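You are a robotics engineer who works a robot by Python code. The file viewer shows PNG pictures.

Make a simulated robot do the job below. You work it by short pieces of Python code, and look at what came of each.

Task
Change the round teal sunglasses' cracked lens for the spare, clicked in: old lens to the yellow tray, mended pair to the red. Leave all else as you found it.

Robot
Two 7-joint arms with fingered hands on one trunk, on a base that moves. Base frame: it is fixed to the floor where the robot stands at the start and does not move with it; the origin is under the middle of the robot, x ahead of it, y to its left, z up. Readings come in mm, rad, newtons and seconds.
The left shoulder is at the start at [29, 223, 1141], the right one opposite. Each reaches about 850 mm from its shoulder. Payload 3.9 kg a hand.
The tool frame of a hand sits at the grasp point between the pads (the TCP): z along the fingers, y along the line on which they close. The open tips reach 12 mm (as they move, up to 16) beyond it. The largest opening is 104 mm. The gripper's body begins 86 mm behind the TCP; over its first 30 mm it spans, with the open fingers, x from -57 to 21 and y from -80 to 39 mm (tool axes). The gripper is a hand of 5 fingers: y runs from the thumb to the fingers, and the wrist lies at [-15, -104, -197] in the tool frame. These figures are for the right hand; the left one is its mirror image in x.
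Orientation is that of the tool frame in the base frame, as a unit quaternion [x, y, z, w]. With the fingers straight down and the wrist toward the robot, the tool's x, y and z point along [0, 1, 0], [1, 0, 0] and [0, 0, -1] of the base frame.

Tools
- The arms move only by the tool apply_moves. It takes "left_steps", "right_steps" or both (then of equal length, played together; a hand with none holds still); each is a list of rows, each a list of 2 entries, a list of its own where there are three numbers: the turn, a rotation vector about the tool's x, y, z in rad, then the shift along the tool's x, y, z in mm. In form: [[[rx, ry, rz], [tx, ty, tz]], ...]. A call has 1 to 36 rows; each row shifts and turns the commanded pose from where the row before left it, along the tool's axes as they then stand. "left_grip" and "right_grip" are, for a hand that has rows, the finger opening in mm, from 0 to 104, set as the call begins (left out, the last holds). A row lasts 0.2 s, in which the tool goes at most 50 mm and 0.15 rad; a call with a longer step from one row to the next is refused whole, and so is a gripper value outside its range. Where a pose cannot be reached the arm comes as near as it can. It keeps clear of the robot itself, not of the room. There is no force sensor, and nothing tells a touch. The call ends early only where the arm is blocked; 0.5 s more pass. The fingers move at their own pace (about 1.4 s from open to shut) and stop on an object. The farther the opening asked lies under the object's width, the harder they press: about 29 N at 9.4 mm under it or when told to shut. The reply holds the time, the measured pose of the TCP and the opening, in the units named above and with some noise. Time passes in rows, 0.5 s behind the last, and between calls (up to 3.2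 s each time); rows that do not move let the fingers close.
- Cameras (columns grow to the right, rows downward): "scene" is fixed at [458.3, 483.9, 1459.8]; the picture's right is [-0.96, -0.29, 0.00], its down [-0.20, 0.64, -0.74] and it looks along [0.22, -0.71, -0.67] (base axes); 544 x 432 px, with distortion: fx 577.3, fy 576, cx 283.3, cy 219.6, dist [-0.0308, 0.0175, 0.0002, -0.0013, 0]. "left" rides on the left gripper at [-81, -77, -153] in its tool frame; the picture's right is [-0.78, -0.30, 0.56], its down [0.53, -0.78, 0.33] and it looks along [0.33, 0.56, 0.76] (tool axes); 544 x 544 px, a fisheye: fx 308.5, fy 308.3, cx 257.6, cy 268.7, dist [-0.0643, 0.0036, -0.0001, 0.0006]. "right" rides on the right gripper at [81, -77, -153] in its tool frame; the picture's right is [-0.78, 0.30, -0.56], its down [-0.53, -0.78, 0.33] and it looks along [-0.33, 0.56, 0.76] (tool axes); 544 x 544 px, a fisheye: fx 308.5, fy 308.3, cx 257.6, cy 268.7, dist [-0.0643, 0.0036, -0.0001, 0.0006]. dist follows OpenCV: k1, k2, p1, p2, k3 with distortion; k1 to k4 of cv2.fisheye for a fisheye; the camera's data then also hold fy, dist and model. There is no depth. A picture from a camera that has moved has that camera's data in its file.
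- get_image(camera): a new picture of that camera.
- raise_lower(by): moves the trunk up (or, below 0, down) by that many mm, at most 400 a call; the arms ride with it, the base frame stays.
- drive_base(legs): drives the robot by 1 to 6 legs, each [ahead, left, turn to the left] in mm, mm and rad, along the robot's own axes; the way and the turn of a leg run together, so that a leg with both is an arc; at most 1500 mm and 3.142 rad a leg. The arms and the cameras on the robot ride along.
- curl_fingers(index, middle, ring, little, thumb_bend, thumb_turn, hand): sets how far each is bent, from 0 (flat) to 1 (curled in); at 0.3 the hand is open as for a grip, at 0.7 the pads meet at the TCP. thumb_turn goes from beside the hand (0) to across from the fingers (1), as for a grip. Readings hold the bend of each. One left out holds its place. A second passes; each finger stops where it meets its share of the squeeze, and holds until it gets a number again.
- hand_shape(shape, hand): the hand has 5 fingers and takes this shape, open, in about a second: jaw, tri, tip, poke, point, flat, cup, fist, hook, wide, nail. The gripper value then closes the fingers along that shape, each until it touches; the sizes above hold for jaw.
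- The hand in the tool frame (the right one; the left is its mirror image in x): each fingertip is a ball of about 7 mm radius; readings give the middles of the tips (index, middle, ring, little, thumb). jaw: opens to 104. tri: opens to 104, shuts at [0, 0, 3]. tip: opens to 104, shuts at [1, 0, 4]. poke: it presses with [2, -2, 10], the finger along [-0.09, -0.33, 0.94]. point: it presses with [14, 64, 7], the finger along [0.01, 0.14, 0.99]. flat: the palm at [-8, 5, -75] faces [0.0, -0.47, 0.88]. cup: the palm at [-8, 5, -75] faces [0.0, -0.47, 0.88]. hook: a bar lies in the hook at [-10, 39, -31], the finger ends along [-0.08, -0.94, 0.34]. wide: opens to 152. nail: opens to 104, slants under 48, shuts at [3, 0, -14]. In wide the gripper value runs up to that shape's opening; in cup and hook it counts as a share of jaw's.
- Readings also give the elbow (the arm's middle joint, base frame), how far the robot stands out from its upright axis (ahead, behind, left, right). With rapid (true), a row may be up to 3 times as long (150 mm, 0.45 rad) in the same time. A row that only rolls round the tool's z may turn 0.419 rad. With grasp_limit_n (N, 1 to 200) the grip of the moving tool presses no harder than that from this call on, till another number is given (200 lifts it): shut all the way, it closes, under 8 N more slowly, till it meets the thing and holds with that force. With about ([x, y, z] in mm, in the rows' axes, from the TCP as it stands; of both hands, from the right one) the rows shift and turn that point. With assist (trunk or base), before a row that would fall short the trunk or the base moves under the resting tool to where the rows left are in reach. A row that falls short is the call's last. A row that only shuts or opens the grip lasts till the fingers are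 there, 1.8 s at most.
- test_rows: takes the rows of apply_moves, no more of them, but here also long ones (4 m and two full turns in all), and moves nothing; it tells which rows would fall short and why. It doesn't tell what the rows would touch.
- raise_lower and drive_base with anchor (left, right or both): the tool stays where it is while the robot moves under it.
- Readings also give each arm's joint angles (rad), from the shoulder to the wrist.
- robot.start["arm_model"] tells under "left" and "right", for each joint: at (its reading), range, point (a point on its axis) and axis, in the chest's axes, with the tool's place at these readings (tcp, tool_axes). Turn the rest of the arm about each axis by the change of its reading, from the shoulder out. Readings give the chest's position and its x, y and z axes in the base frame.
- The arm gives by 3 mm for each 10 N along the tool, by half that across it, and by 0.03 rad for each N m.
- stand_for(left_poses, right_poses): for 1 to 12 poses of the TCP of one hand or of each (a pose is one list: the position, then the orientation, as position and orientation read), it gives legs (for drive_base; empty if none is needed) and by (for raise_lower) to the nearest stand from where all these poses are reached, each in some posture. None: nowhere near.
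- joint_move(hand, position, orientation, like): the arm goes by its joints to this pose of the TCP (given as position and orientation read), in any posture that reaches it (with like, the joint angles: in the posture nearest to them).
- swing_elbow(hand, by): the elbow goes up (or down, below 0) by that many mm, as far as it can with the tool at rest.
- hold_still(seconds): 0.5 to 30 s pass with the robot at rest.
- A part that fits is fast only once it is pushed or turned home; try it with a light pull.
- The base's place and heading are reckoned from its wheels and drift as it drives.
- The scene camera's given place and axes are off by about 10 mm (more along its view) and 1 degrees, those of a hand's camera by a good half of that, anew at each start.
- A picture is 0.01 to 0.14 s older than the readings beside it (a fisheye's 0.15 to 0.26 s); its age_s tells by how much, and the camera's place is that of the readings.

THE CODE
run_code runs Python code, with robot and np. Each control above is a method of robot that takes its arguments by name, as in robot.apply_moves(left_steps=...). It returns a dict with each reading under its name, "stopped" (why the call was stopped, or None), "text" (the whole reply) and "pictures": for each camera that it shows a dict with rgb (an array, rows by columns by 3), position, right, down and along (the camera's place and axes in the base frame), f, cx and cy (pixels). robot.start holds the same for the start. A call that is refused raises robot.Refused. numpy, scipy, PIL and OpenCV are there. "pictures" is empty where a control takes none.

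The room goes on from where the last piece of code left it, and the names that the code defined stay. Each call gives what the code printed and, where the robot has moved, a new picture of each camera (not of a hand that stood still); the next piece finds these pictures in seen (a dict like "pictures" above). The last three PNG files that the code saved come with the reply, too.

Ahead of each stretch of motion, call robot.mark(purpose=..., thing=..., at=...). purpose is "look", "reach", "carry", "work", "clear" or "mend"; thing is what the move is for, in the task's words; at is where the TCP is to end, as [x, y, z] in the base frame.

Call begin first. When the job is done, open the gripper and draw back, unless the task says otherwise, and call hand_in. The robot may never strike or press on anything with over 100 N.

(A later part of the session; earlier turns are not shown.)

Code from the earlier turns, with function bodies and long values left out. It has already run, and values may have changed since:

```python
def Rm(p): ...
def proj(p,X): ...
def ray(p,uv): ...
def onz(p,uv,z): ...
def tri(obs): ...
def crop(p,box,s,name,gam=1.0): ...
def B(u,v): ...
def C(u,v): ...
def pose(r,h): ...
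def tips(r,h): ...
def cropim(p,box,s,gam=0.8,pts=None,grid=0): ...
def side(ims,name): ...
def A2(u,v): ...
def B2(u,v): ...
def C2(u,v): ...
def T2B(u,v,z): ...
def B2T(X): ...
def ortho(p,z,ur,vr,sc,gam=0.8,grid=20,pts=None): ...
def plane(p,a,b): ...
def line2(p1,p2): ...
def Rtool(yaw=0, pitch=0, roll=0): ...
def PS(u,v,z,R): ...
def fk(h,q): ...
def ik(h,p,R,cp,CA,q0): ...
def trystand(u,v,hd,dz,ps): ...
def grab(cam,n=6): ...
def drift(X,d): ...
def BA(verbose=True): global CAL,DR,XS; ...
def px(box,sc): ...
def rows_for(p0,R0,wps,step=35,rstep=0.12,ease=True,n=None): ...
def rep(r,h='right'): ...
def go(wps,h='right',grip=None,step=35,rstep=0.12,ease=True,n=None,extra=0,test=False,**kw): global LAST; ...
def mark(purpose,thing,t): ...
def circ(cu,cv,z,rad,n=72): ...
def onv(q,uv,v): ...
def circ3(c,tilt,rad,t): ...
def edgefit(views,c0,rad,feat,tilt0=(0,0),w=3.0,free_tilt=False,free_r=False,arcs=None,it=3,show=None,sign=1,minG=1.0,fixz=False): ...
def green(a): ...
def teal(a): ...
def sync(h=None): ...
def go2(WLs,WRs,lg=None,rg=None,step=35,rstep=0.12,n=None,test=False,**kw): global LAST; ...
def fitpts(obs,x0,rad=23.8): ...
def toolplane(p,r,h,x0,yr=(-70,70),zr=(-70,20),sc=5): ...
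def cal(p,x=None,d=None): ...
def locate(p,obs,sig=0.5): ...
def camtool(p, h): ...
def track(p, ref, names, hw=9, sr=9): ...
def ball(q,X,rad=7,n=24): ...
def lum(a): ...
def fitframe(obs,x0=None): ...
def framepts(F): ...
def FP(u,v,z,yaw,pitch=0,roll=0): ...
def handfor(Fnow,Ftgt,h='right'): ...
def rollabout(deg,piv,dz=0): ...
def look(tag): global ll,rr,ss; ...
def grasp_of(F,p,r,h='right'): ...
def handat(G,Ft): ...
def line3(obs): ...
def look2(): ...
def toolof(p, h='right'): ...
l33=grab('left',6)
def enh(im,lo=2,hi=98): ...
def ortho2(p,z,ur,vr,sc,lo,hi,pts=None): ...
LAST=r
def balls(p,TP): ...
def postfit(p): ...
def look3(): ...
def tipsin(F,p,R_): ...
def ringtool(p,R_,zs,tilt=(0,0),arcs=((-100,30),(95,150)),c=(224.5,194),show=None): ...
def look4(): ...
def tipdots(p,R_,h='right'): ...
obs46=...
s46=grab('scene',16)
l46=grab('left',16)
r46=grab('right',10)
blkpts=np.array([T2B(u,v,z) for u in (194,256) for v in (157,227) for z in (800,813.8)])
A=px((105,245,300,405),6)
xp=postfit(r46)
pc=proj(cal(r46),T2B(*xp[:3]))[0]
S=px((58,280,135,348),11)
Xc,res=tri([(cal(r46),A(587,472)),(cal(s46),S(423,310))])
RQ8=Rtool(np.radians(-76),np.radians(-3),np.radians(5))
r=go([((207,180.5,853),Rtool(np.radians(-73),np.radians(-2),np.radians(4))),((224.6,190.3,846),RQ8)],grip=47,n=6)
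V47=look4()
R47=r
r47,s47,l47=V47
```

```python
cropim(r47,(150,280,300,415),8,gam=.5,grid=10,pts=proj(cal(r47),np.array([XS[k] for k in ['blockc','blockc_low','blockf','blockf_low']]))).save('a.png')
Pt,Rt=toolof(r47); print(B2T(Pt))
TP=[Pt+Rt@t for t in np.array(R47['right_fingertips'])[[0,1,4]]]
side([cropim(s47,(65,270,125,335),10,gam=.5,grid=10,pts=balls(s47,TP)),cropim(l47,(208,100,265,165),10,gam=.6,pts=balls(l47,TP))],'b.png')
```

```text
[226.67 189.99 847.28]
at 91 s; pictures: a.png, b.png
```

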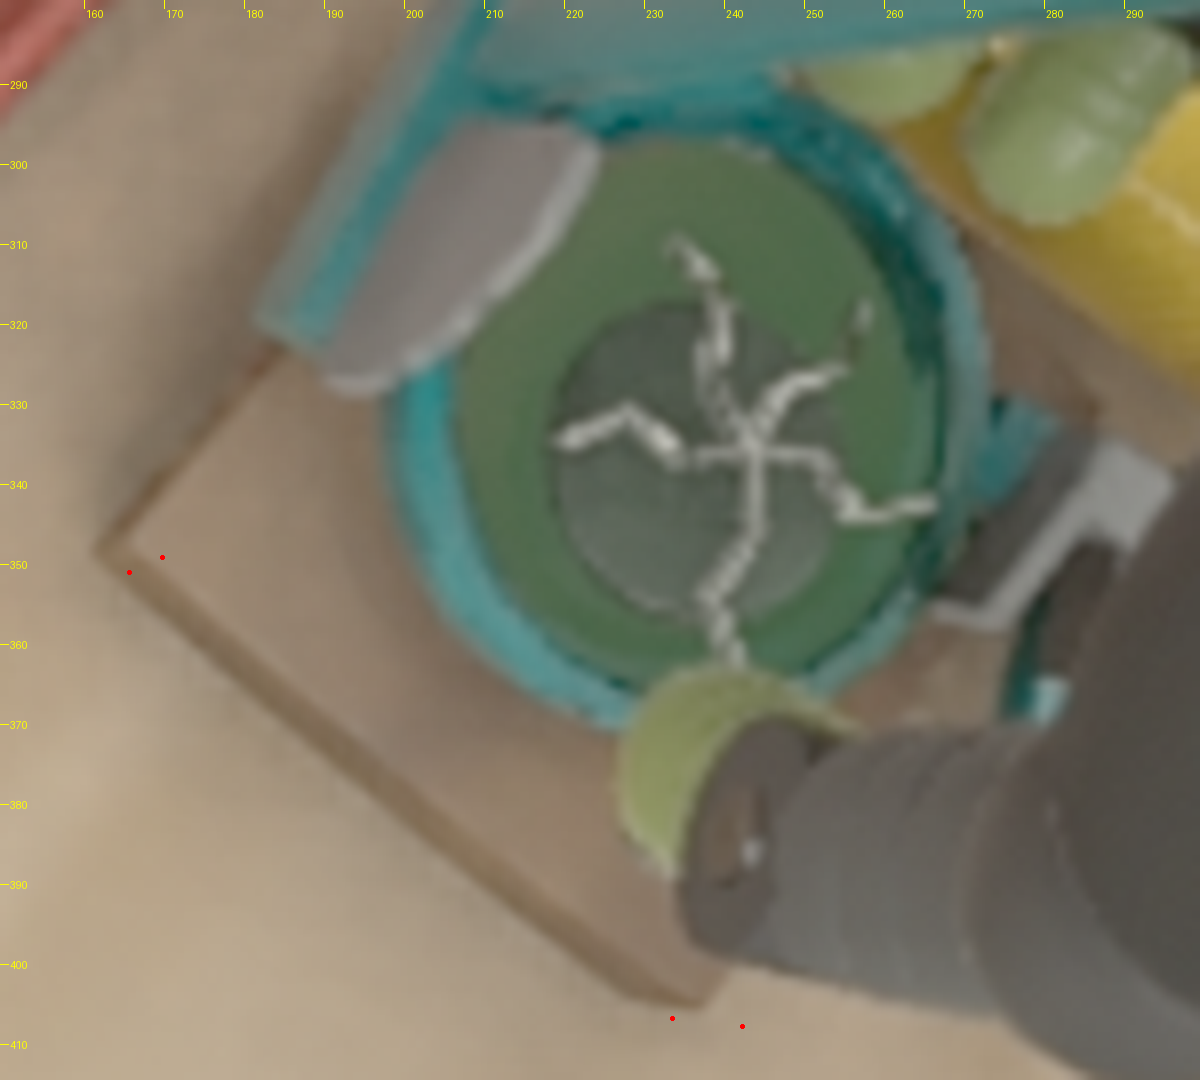

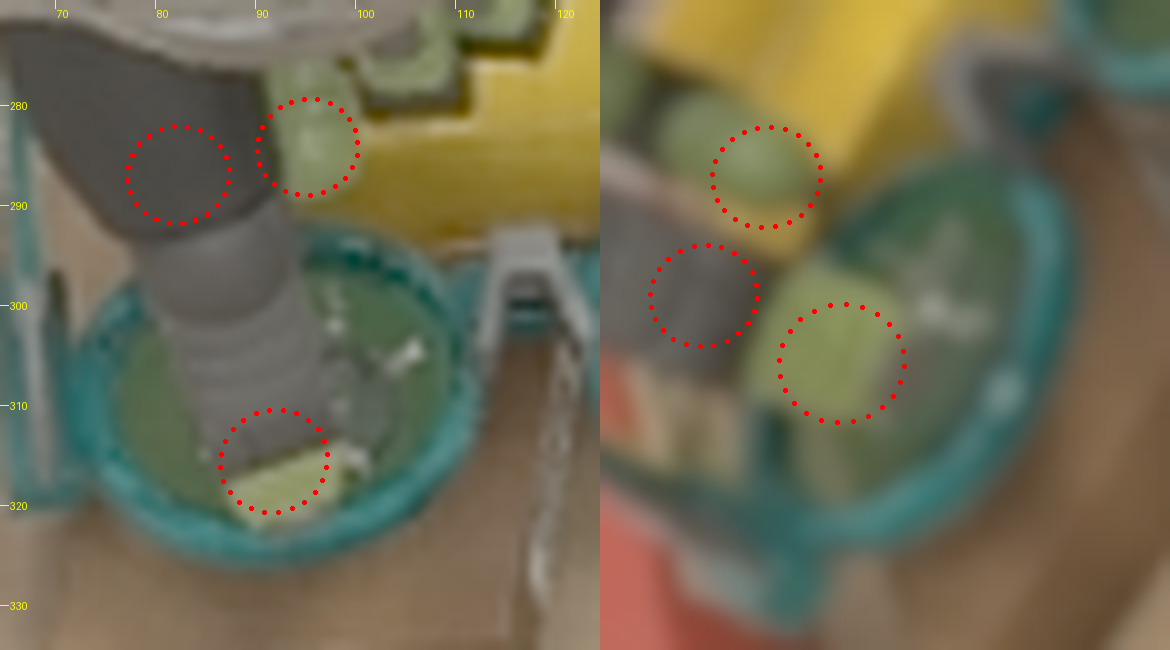

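```python
RQ9=Rtool(np.radians(-76),0,np.radians(0.5))
mark('reach','old lens',(226.3,191,830))
r=go([((226.2,191,840.5),RQ8),((226.3,191,827.3),RQ9)],n=6)
V48=look4(); R48=r; r48,s48,l48=V48
side([cropim(r48,(130,50,544,430),2.2,gam=.5,grid=20),cropim(l48,(90,10,300,200),4.2,gam=.6,grid=10)],'b.png')
print(tipdots(r48,R48))
side([ortho(r48,826.5,(180,270),(145,235),7,gam=.5,grid=10,pts=tipdots(r48,R48)),cropim(s48,(10,180,180,350),4.5,gam=.5,grid=10)],'c.png')
```

```text
stopped None | t 92.6 right T [226.04 190.78 832.4 ] yaw -76.0 z [0.009, -0.011, -1.0] open 47.1 elbow [-90. 199. 947.] q [0.953, -0.023, -0.756, 1.229, -0.112, -1.901, 1.456]
  tips [[8.7, 30.2, 3.8], [-9.1, 29.0, 3.3], [-25.0, -6.5, -55.4], [-36.1, -8.0, -62.5], [0.0, -30.4, 3.2]] bend [0.52, 0.53, 0.95, 0.96, 0.51, 1.0]
  err [-0.26 -0.22  5.1 ] rot [-0.66 -0.33 -0.01]
[[242.67 164.09 828.75]
 [225.1  160.98 829.09]
 [219.67 220.83 828.54]]
at 93 s; pictures: scene, right, a.png, b.png, c.png
```

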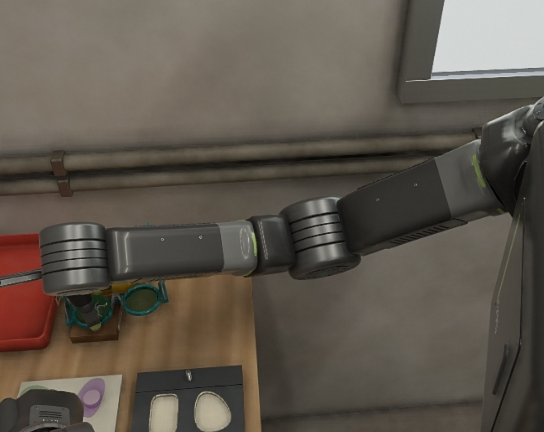

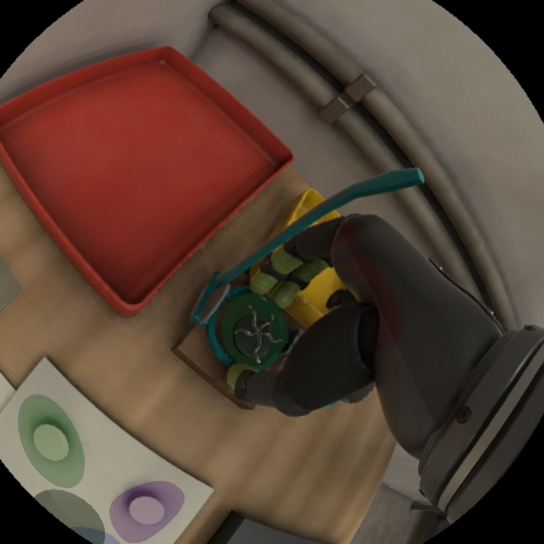

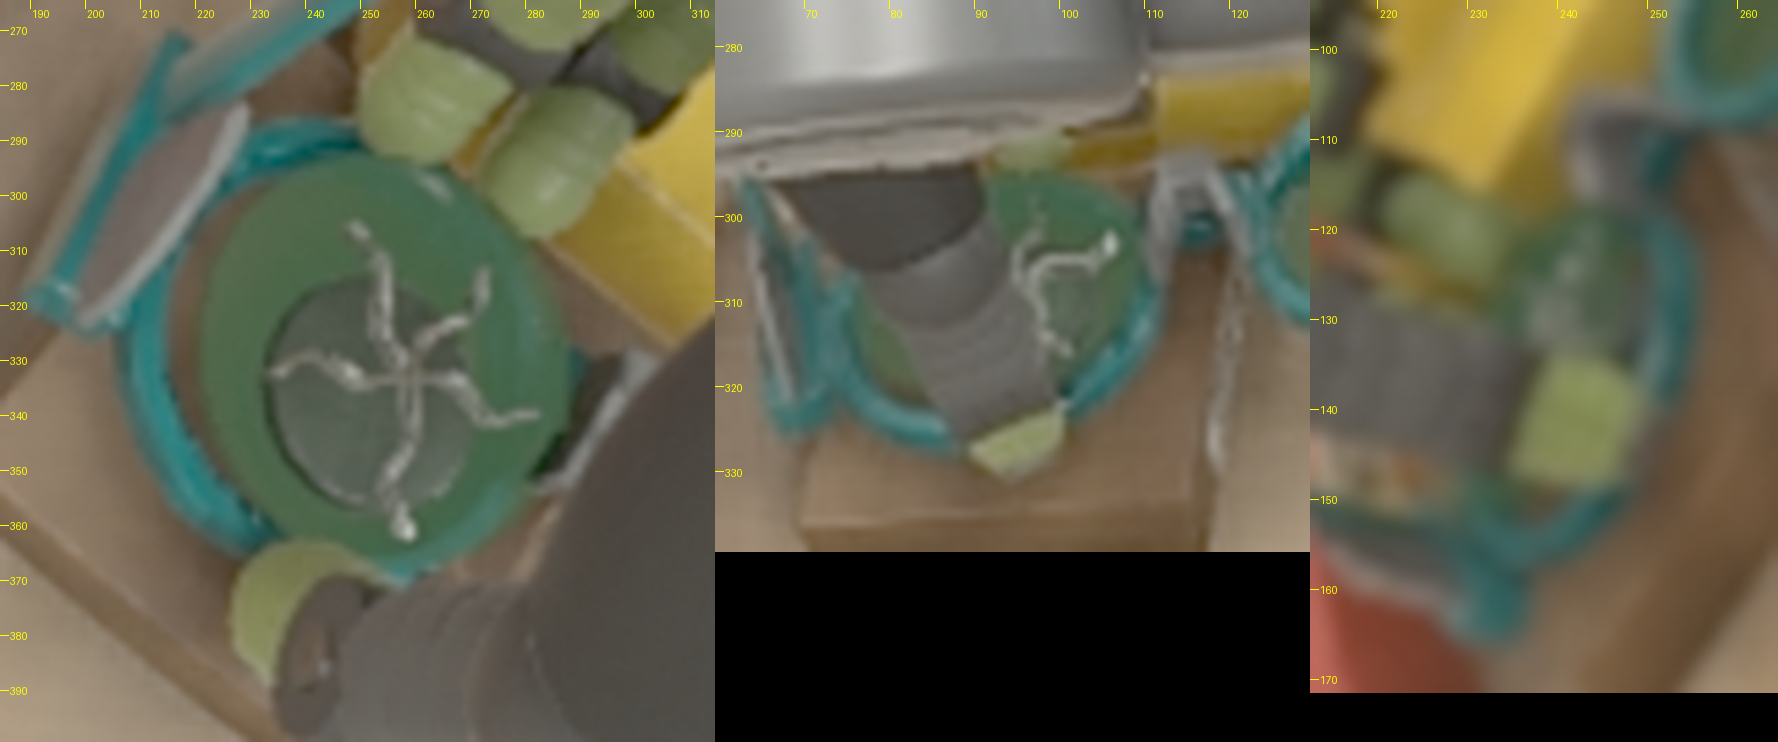

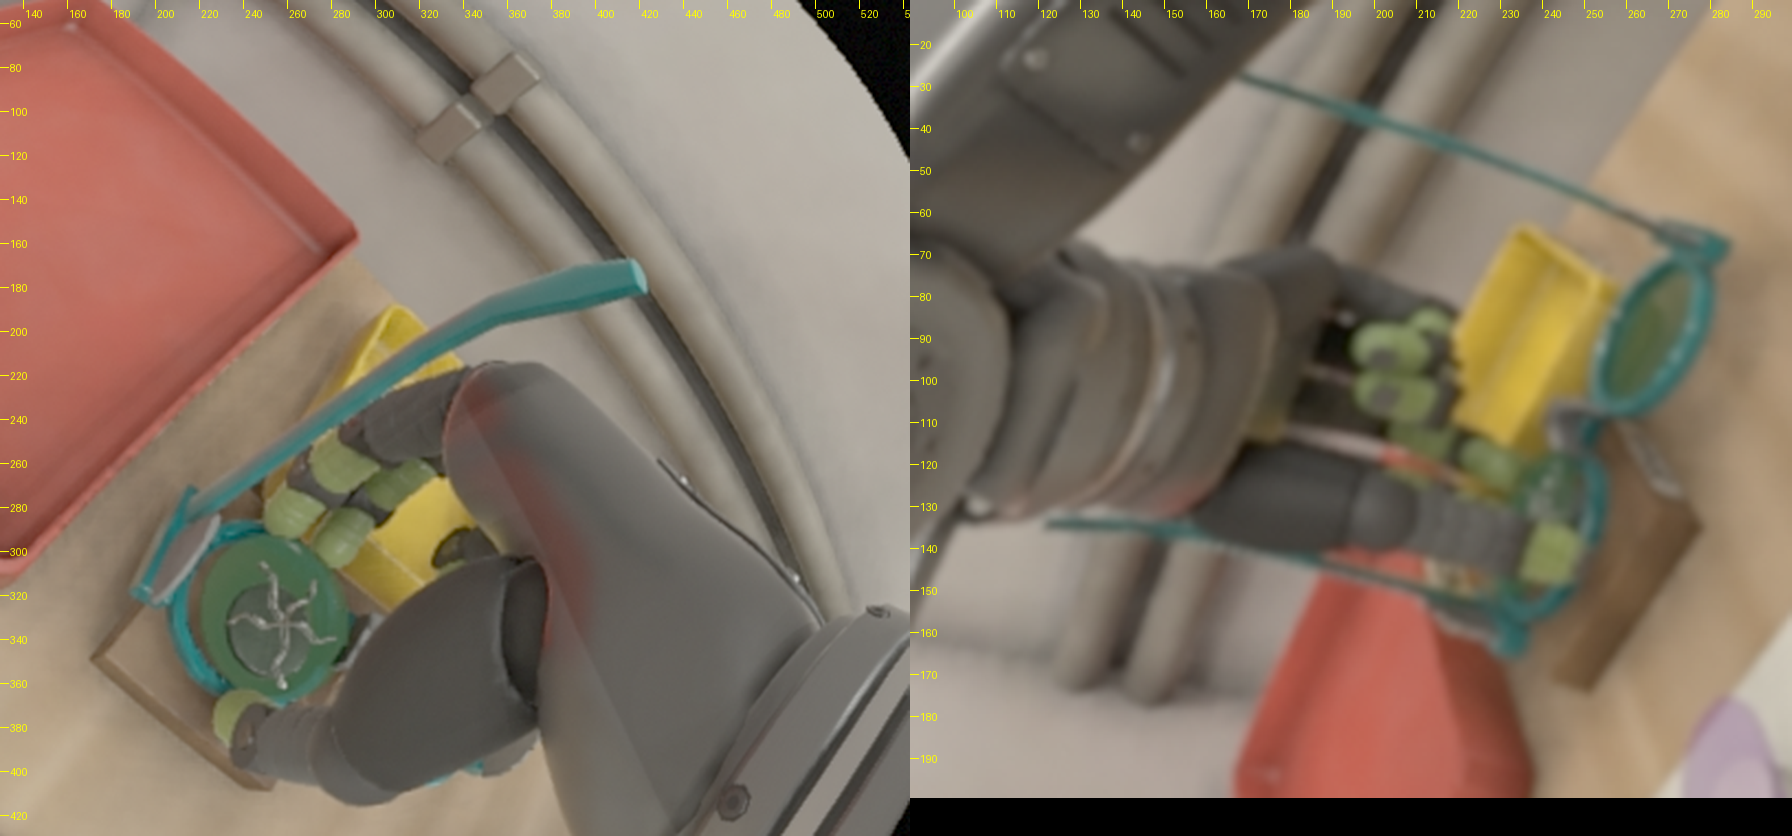

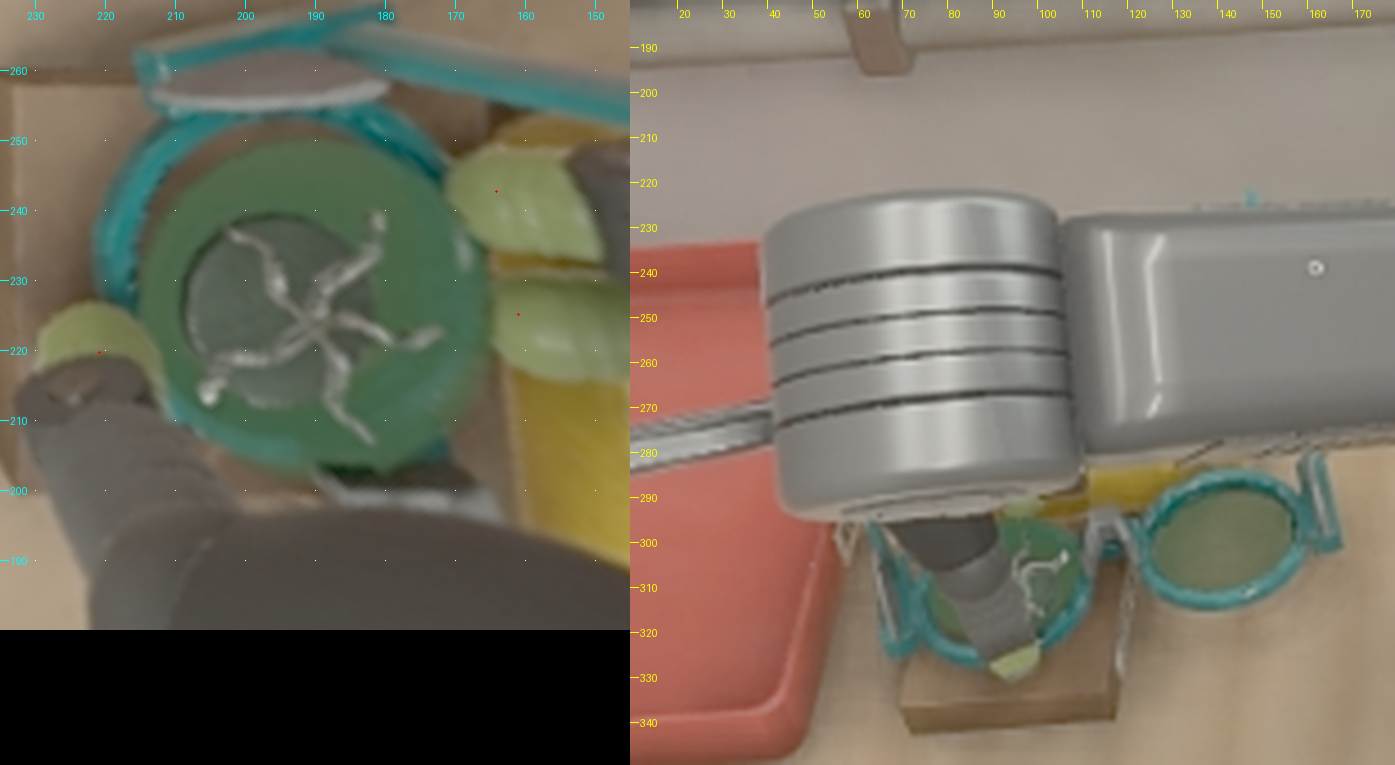

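```python
mark('reach','old lens',(226.3,191,832))
r=go([((226.3,191,830.0),RQ9)],n=1,ease=False,extra=3,grip=30,grasp_limit_n=6)
V49=look4(); R49=r; r49,s49,l49=V49
print(tipdots(r49,R49))
side([ortho(r48,827,(195,260),(155,230),7,gam=.5,grid=10,pts=tipdots(r48,R48)),ortho(r49,827,(195,260),(155,230),7,gam=.5,grid=10,pts=tipdots(r49,R49))],'c.png')
```

```text
stopped None | t 93.9 right T [226.18 192.9  833.7 ] yaw -76.0 z [0.008, -0.005, -1.0] open 42.7 elbow [-90. 199. 947.] q [0.955, -0.023, -0.752, 1.232, -0.108, -1.904, 1.452]
  tips [[8.4, 28.3, 3.4], [-9.0, 27.2, 3.1], [-25.1, -7.0, -60.6], [-36.3, -7.6, -66.8], [-0.1, -28.7, 2.9]] bend [0.54, 0.54, 0.99, 1.0, 0.54, 1.0]
  err [-0.12  1.9   3.7 ] rot [-0.37 -0.11 -0.01]
[[242.75 166.26 829.34]
 [225.59 163.14 829.49]
 [220.77 219.54 829.38]]
at 94 s; pictures: scene, right, a.png, c.png
```

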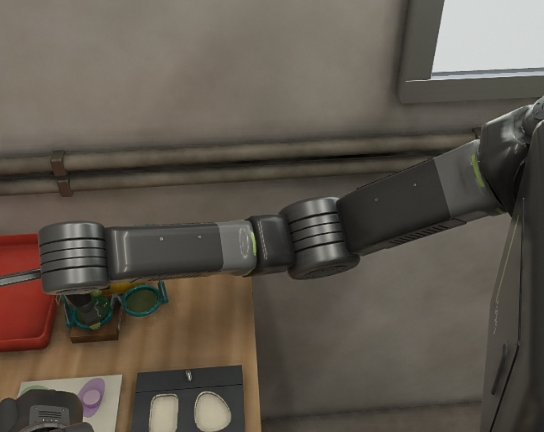

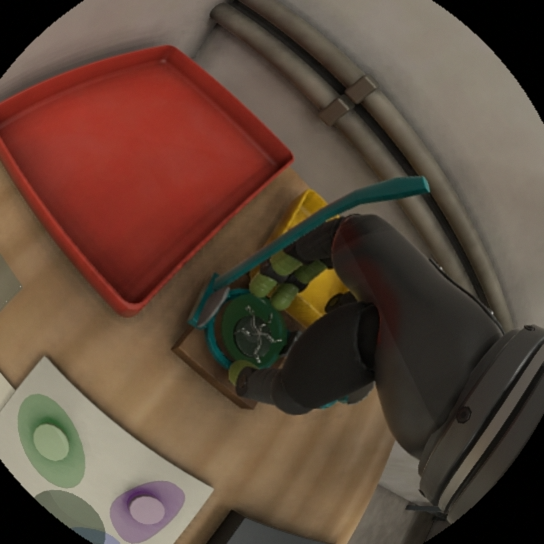

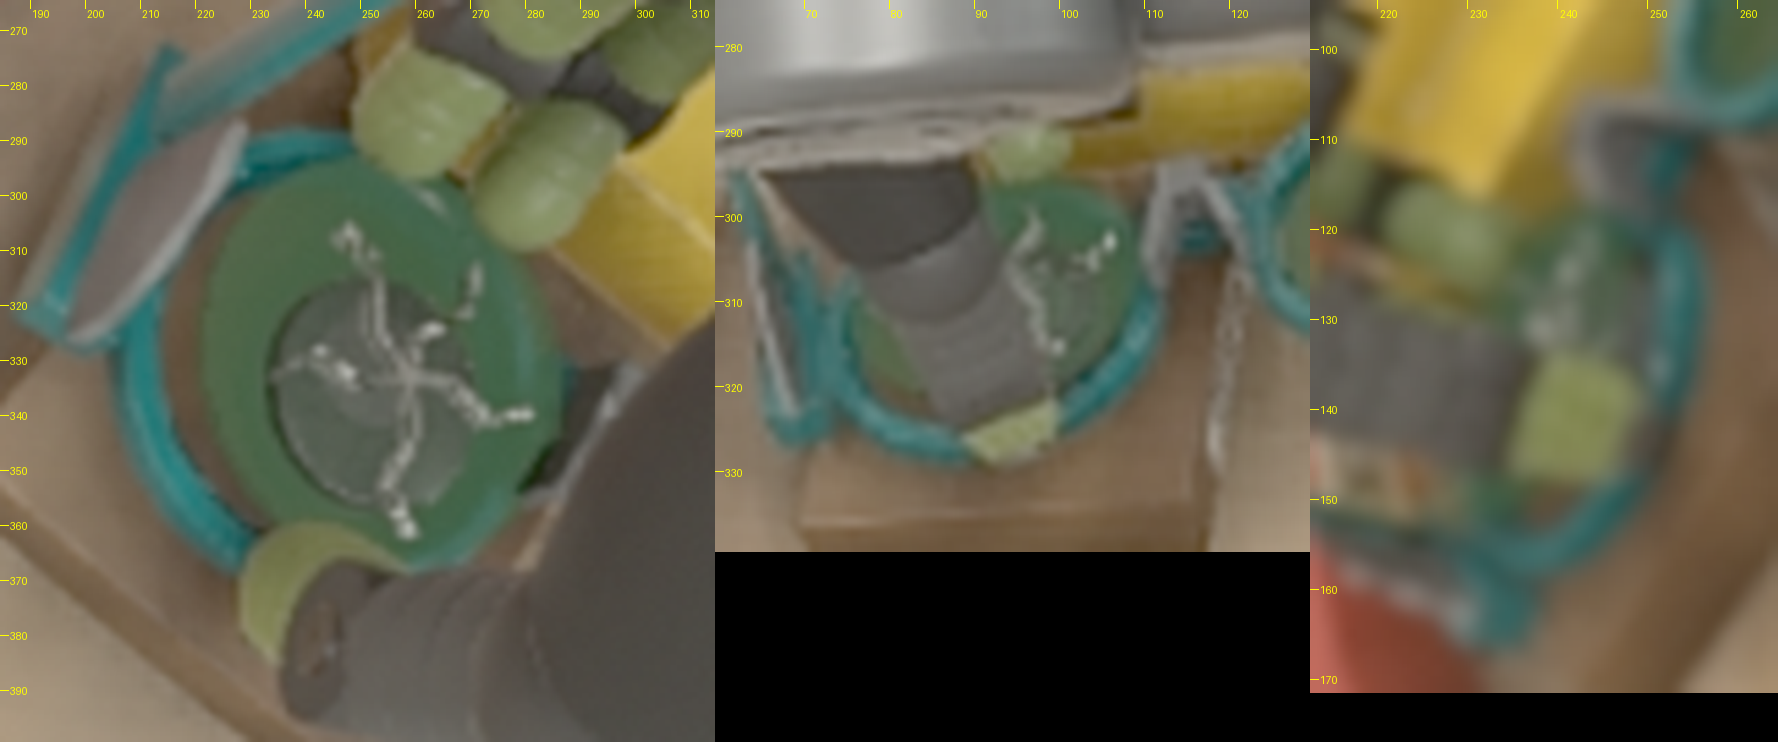

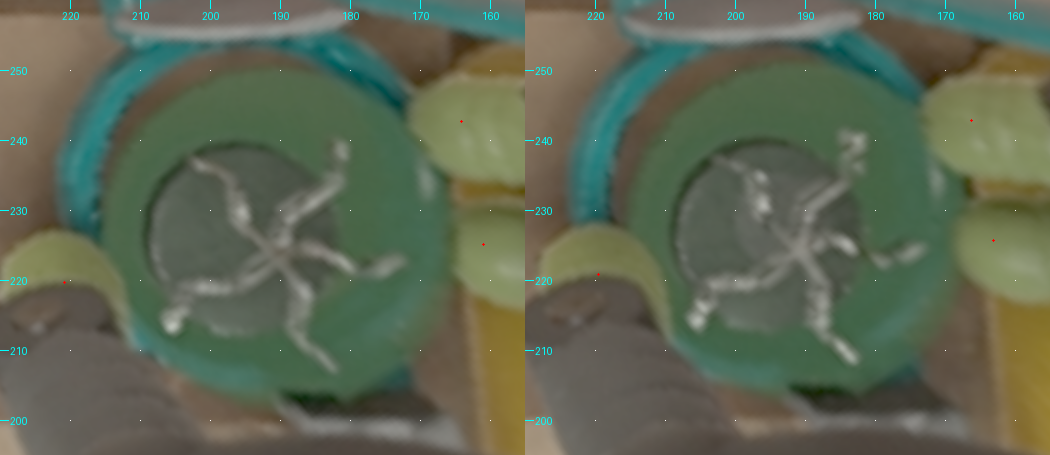

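```python
RQ10=Rtool(np.radians(-76),0,np.radians(4))
mark('carry','old lens',(216,172,853))
r=go([((225.5,191,841),Rtool(np.radians(-76),0,np.radians(2))),((222,186,851),RQ10),((216,168,853),RQ10)],n=5)
V50=look4(); R50=r; r50,s50,l50=V50
side([cropim(r50,(130,50,544,430),2.2,gam=.5,grid=20),cropim(l50,(90,0,300,200),4.2,gam=.6,grid=10)],'b.png')
side([ortho(r50,826.5,(150,280),(10,170),4.5,gam=.5,grid=10),ortho(s50,826.5,(150,280),(10,170),4.5,gam=.5,grid=10)],'c.png')
```

```text
stopped None | t 95.5 right T [216.04 167.98 855.5 ] yaw -76.0 z [0.063, 0.015, -0.998] open 31.0 elbow [-107.  171.  938.] q [0.935, 0.068, -0.723, 1.384, -0.07, -1.929, 1.442]
  tips [[8.7, 23.0, 3.8], [-8.7, 23.4, 3.4], [-24.2, -6.5, -54.6], [-36.2, -7.5, -61.6], [0.1, -22.9, 4.0]] bend [0.59, 0.58, 0.95, 0.96, 0.58, 1.0]
  err [ 0.04 -0.02  2.5 ] rot [-0.2   0.18  0.03]
at 95 s; pictures: scene, right, a.png, b.png, c.png
```

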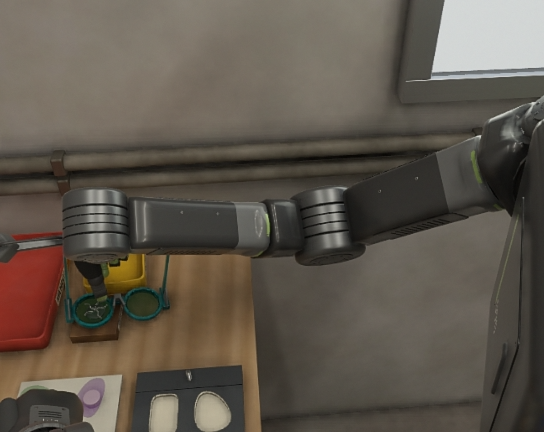

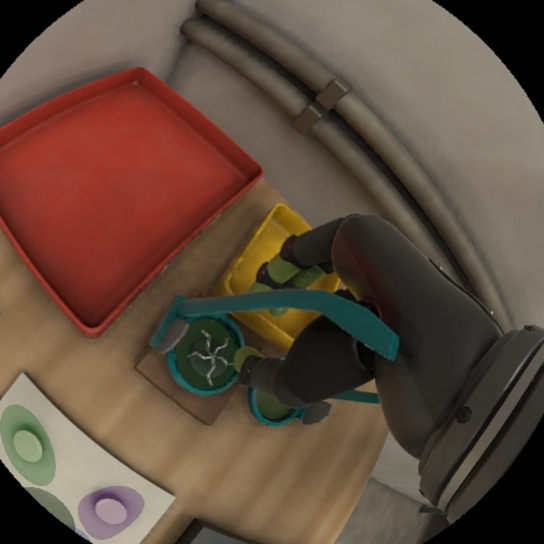

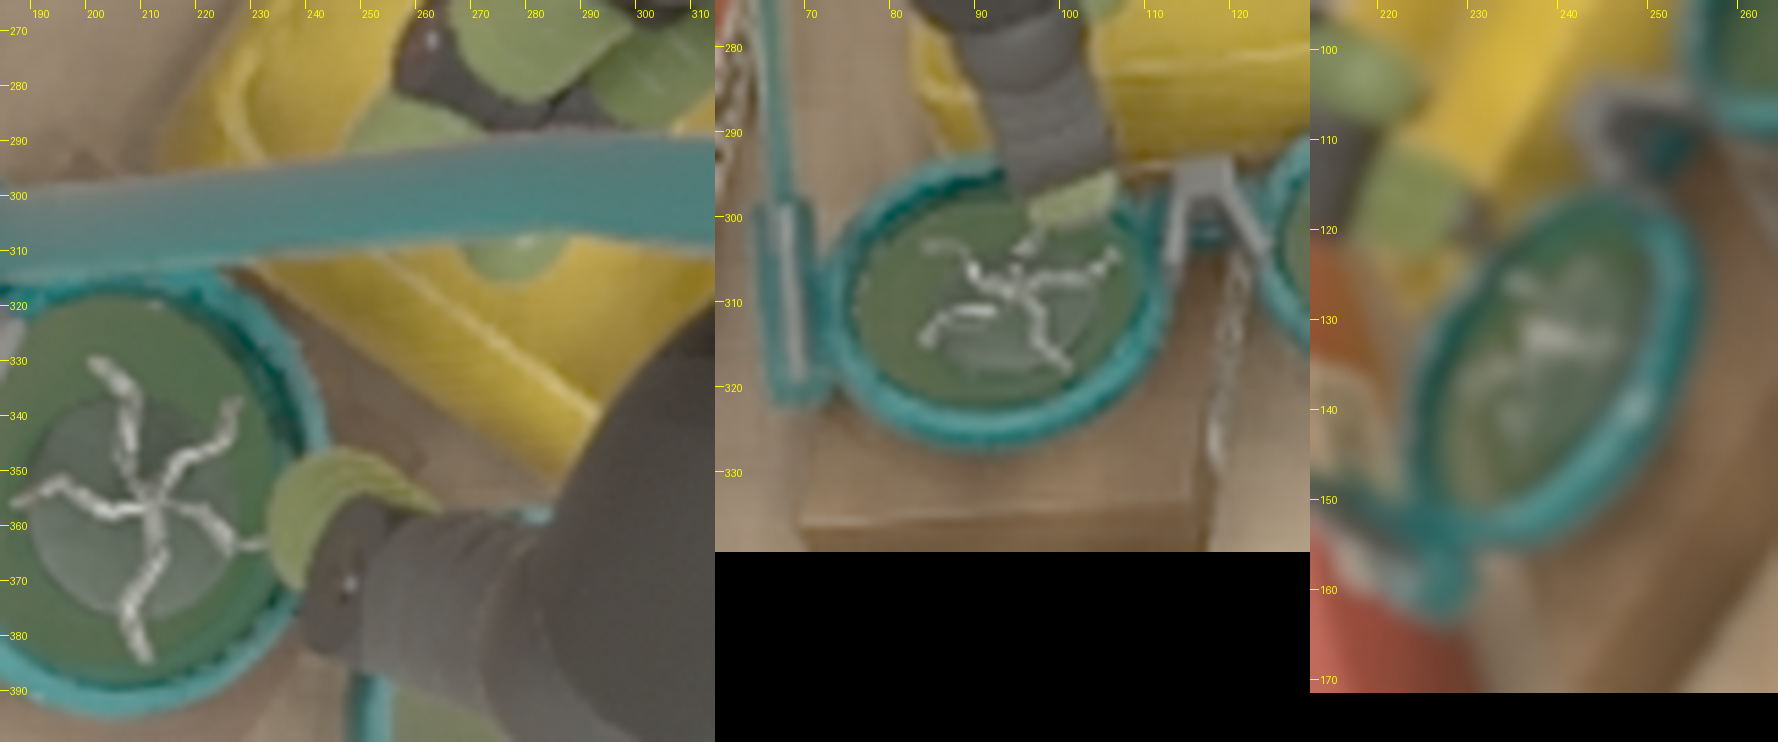

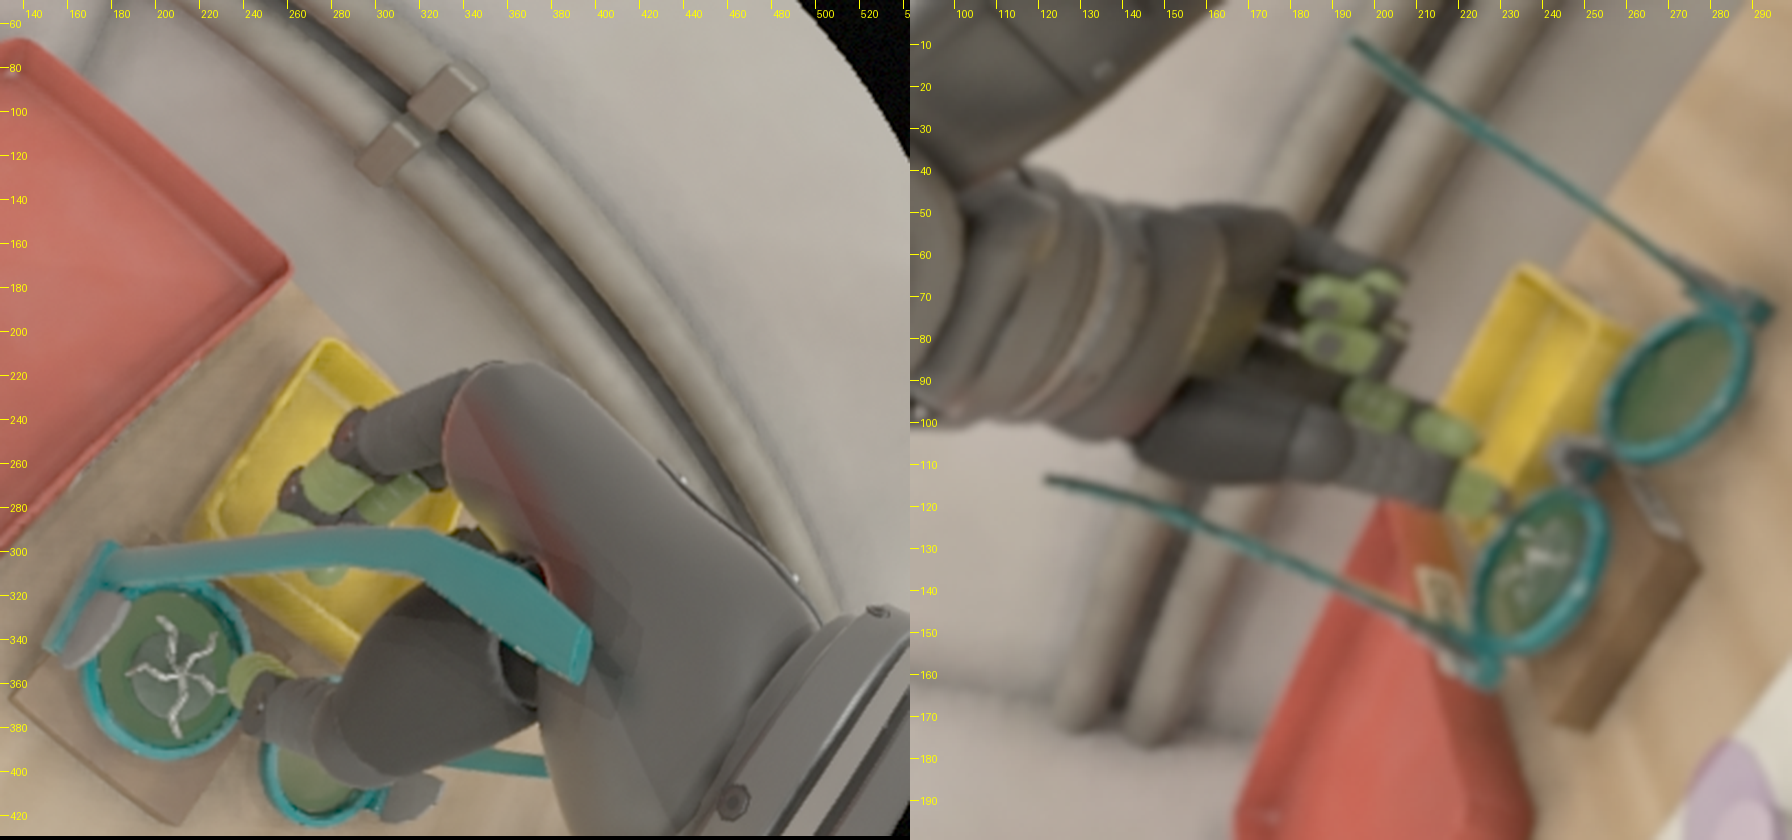

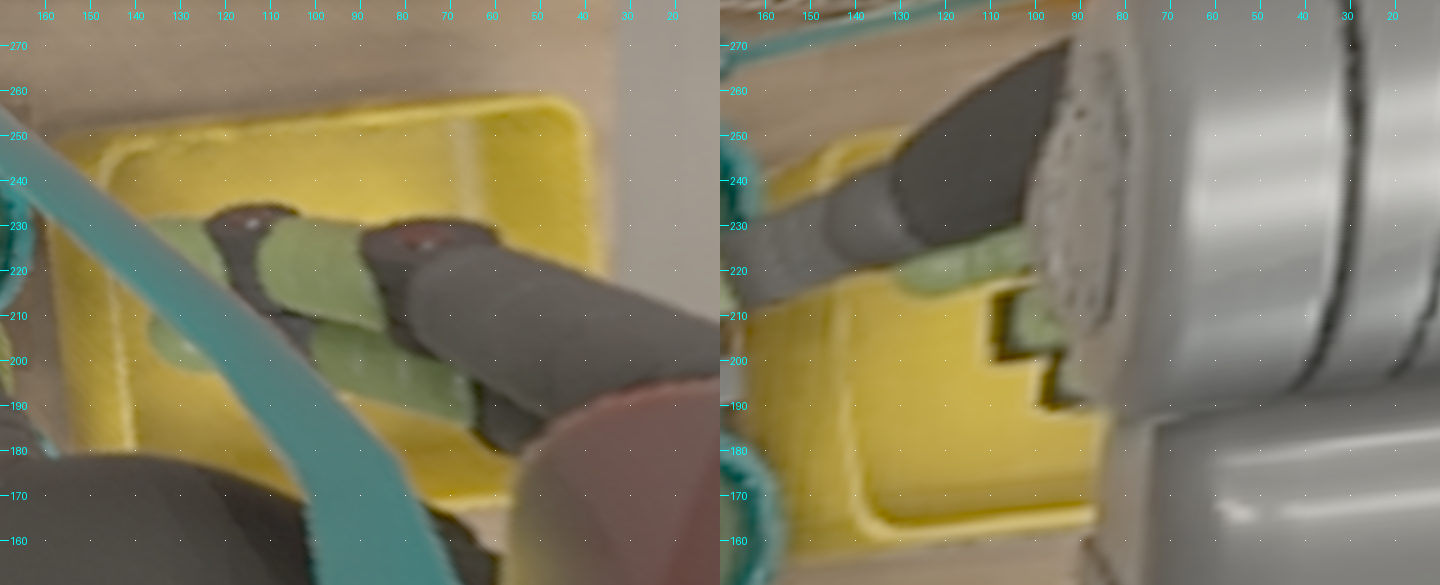

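```python
mark('mend','old lens',(226,191,853))
r=robot.hand_shape(shape='nail',hand='right'); rep(r); print(r['right_shape'])
r=go([((225.5,191,851),RQ10)],grip=48,n=5,extra=0)
V51=look4(); R51=r; r51,s51,l51=V51
side([cropim(r51,(180,220,400,440),4,gam=.5,grid=20),cropim(l51,(150,80,270,170),7.5,gam=.6,grid=10)],'b.png')
Pt,Rt=toolof(r51); TP=[Pt+Rt@t for t in np.array(R51['right_fingertips'])[[0,1,4]]]
side([toolplane(r51,R51,'right',0,yr=(-55,55),zr=(-50,25),sc=7),cropim(s51,(60,255,130,335),9,gam=.5,pts=balls(s51,TP))],'c.png')
```

```text
stopped None | t 96.4 right T [216.32 167.86 855.2 ] yaw -76.0 z [0.063, 0.015, -0.998] open 94.9 elbow [-107.  171.  938.] q [0.935, 0.066, -0.724, 1.382, -0.07, -1.927, 1.442]
  tips [[0.9, 54.4, 4.3], [-8.9, -3.3, -43.8], [-24.2, -6.5, -54.6], [-36.2, -7.5, -61.6], [0.1, -57.6, 2.0]] bend [0.33, 0.91, 0.95, 0.96, 0.34, 0.98]
nail
stopped None | t 98.1 right T [223.88 190.07 853.2 ] yaw -76.0 z [0.063, 0.015, -0.998] open 50.4 elbow [-98. 185. 944.] q [0.944, 0.012, -0.74, 1.333, -0.091, -1.923, 1.468]
  tips [[1.7, 30.3, -14.2], [-9.2, -4.1, -47.4], [-24.4, -7.7, -56.4], [-36.2, -7.5, -61.6], [1.5, -33.7, -9.7]] bend [0.61, 0.93, 0.95, 0.96, 0.38, 1.0]
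  err [-1.62 -0.93  2.2 ] rot [-0.2   0.18  0.03]
at 98 s; pictures: scene, right, a.png, b.png, c.png
```

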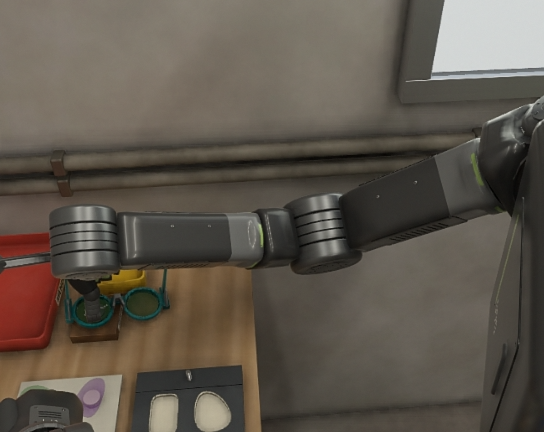

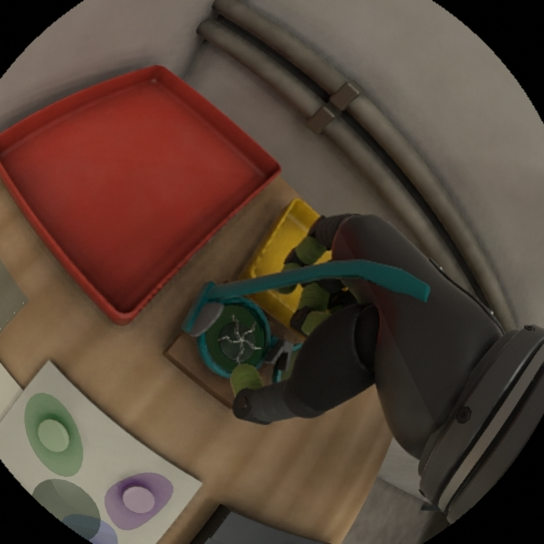

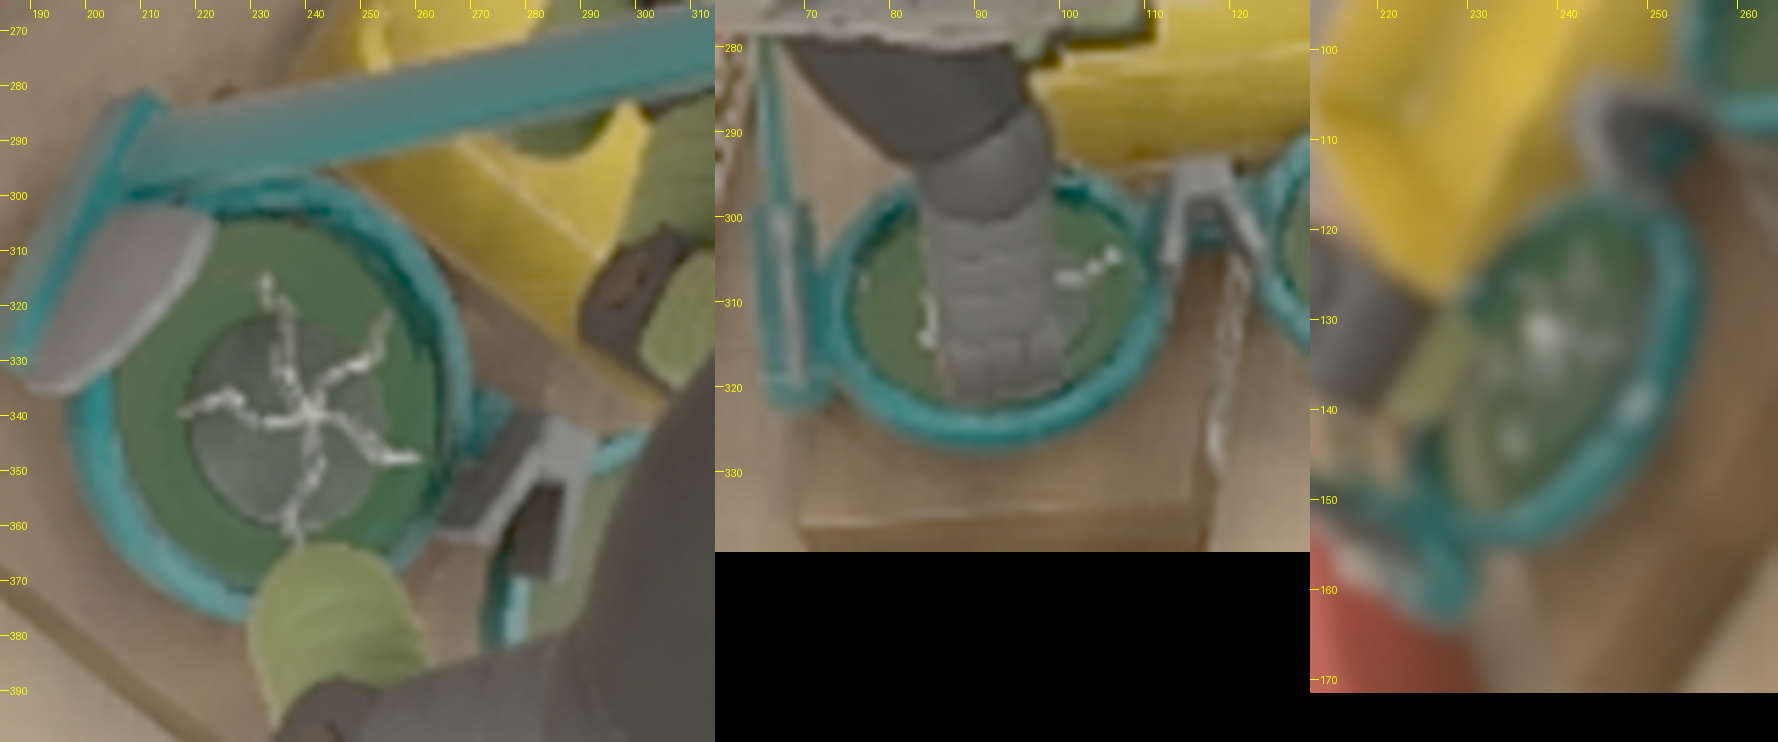

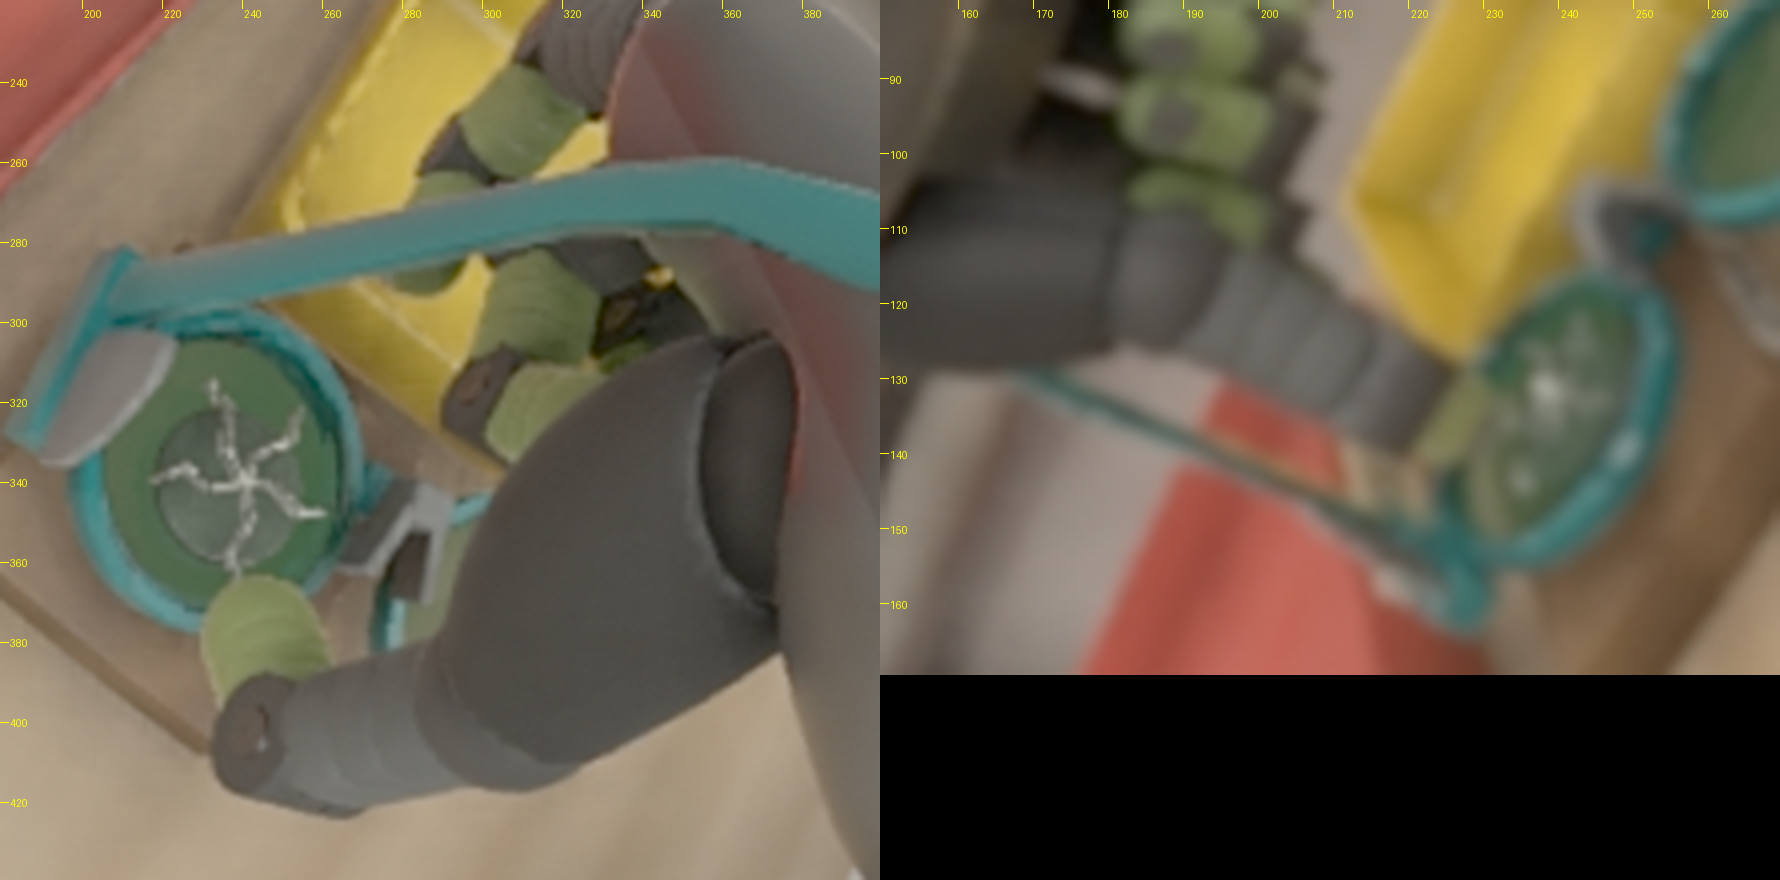

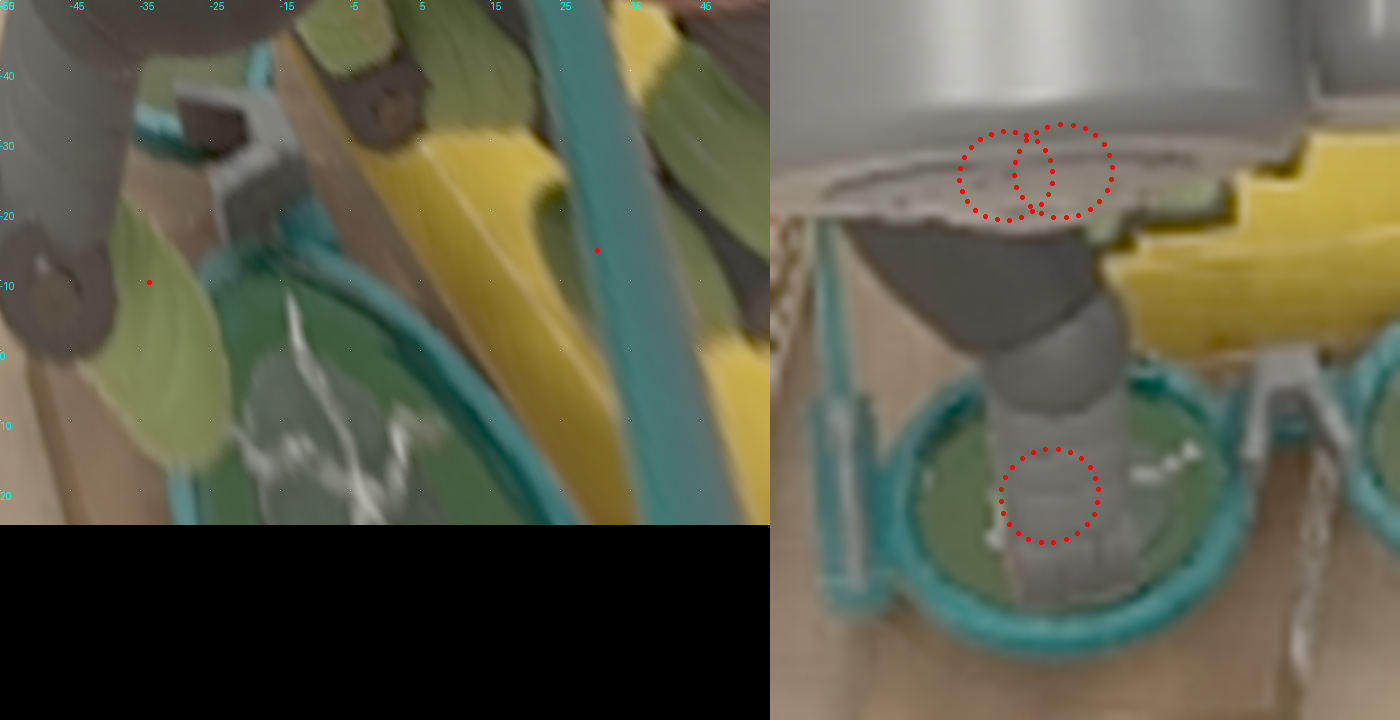

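```python
def locblock(p,box,sc,name='a.png'):
    cropim(p,box,sc,gam=.5,grid=10,pts=proj(cal(p),np.array([XS[k] for k in ['blockc','blockc_low','blockf','blockf_low','ped']]))).save(name)
o=track(r51,r46,['blockc','blockf','sheet2','sheet1','redtopL'],hw=7,sr=8); print(o)
xp=edgefit([r51],np.r_[224.4,193,823.8],14,lambda a:a[...,2],fixz=True,w=6,minG=.3,arcs=[[(0,200)]]); o['ped']=proj(cal(r51),T2B(*xp[:3]))[0]
locate(r51,o); print(B2T(toolof(r51)[0]),B2T(camtool(r51,'right')(toolof(r51)[0])))
s50=V50[1]
side([ortho(r51,826.5,(185,265),(150,235),7,gam=.5,grid=10,pts=B2T(circ(224.4,193.1,823.8,14,24))),ortho(s50,826.5,(185,265),(150,235),7,gam=.5,grid=10)],'a.png')
A=px((185,265,315,400),5.5); S=px((60,275,130,340),8.5)
Xc,res=tri([(cal(r51),A(308,412)),(cal(s50),S(1017-715,288))]); print('crack',B2T(Xc),res)
```

```text
{'blockf': array([166.54, 349.73]), 'sheet1': array([203.51, 482.97]), 'redtopL': array([125.77, 315.05])}
circle [223.41 191.64 823.8 ] tilt [ 0. -0.] r 14.0 n [40] med 0.31
fix [ 0.08  0.1  -0.47] [-0.82  0.03 -0.36] rms 0.32
[224.45 189.42 852.16] [225.32 190.57 851.65]
crack [224.08 191.84 826.64] [array([ 0.6, -0.3]), array([-0.1,  0.3])]
at 98 s; pictures: a.png
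```

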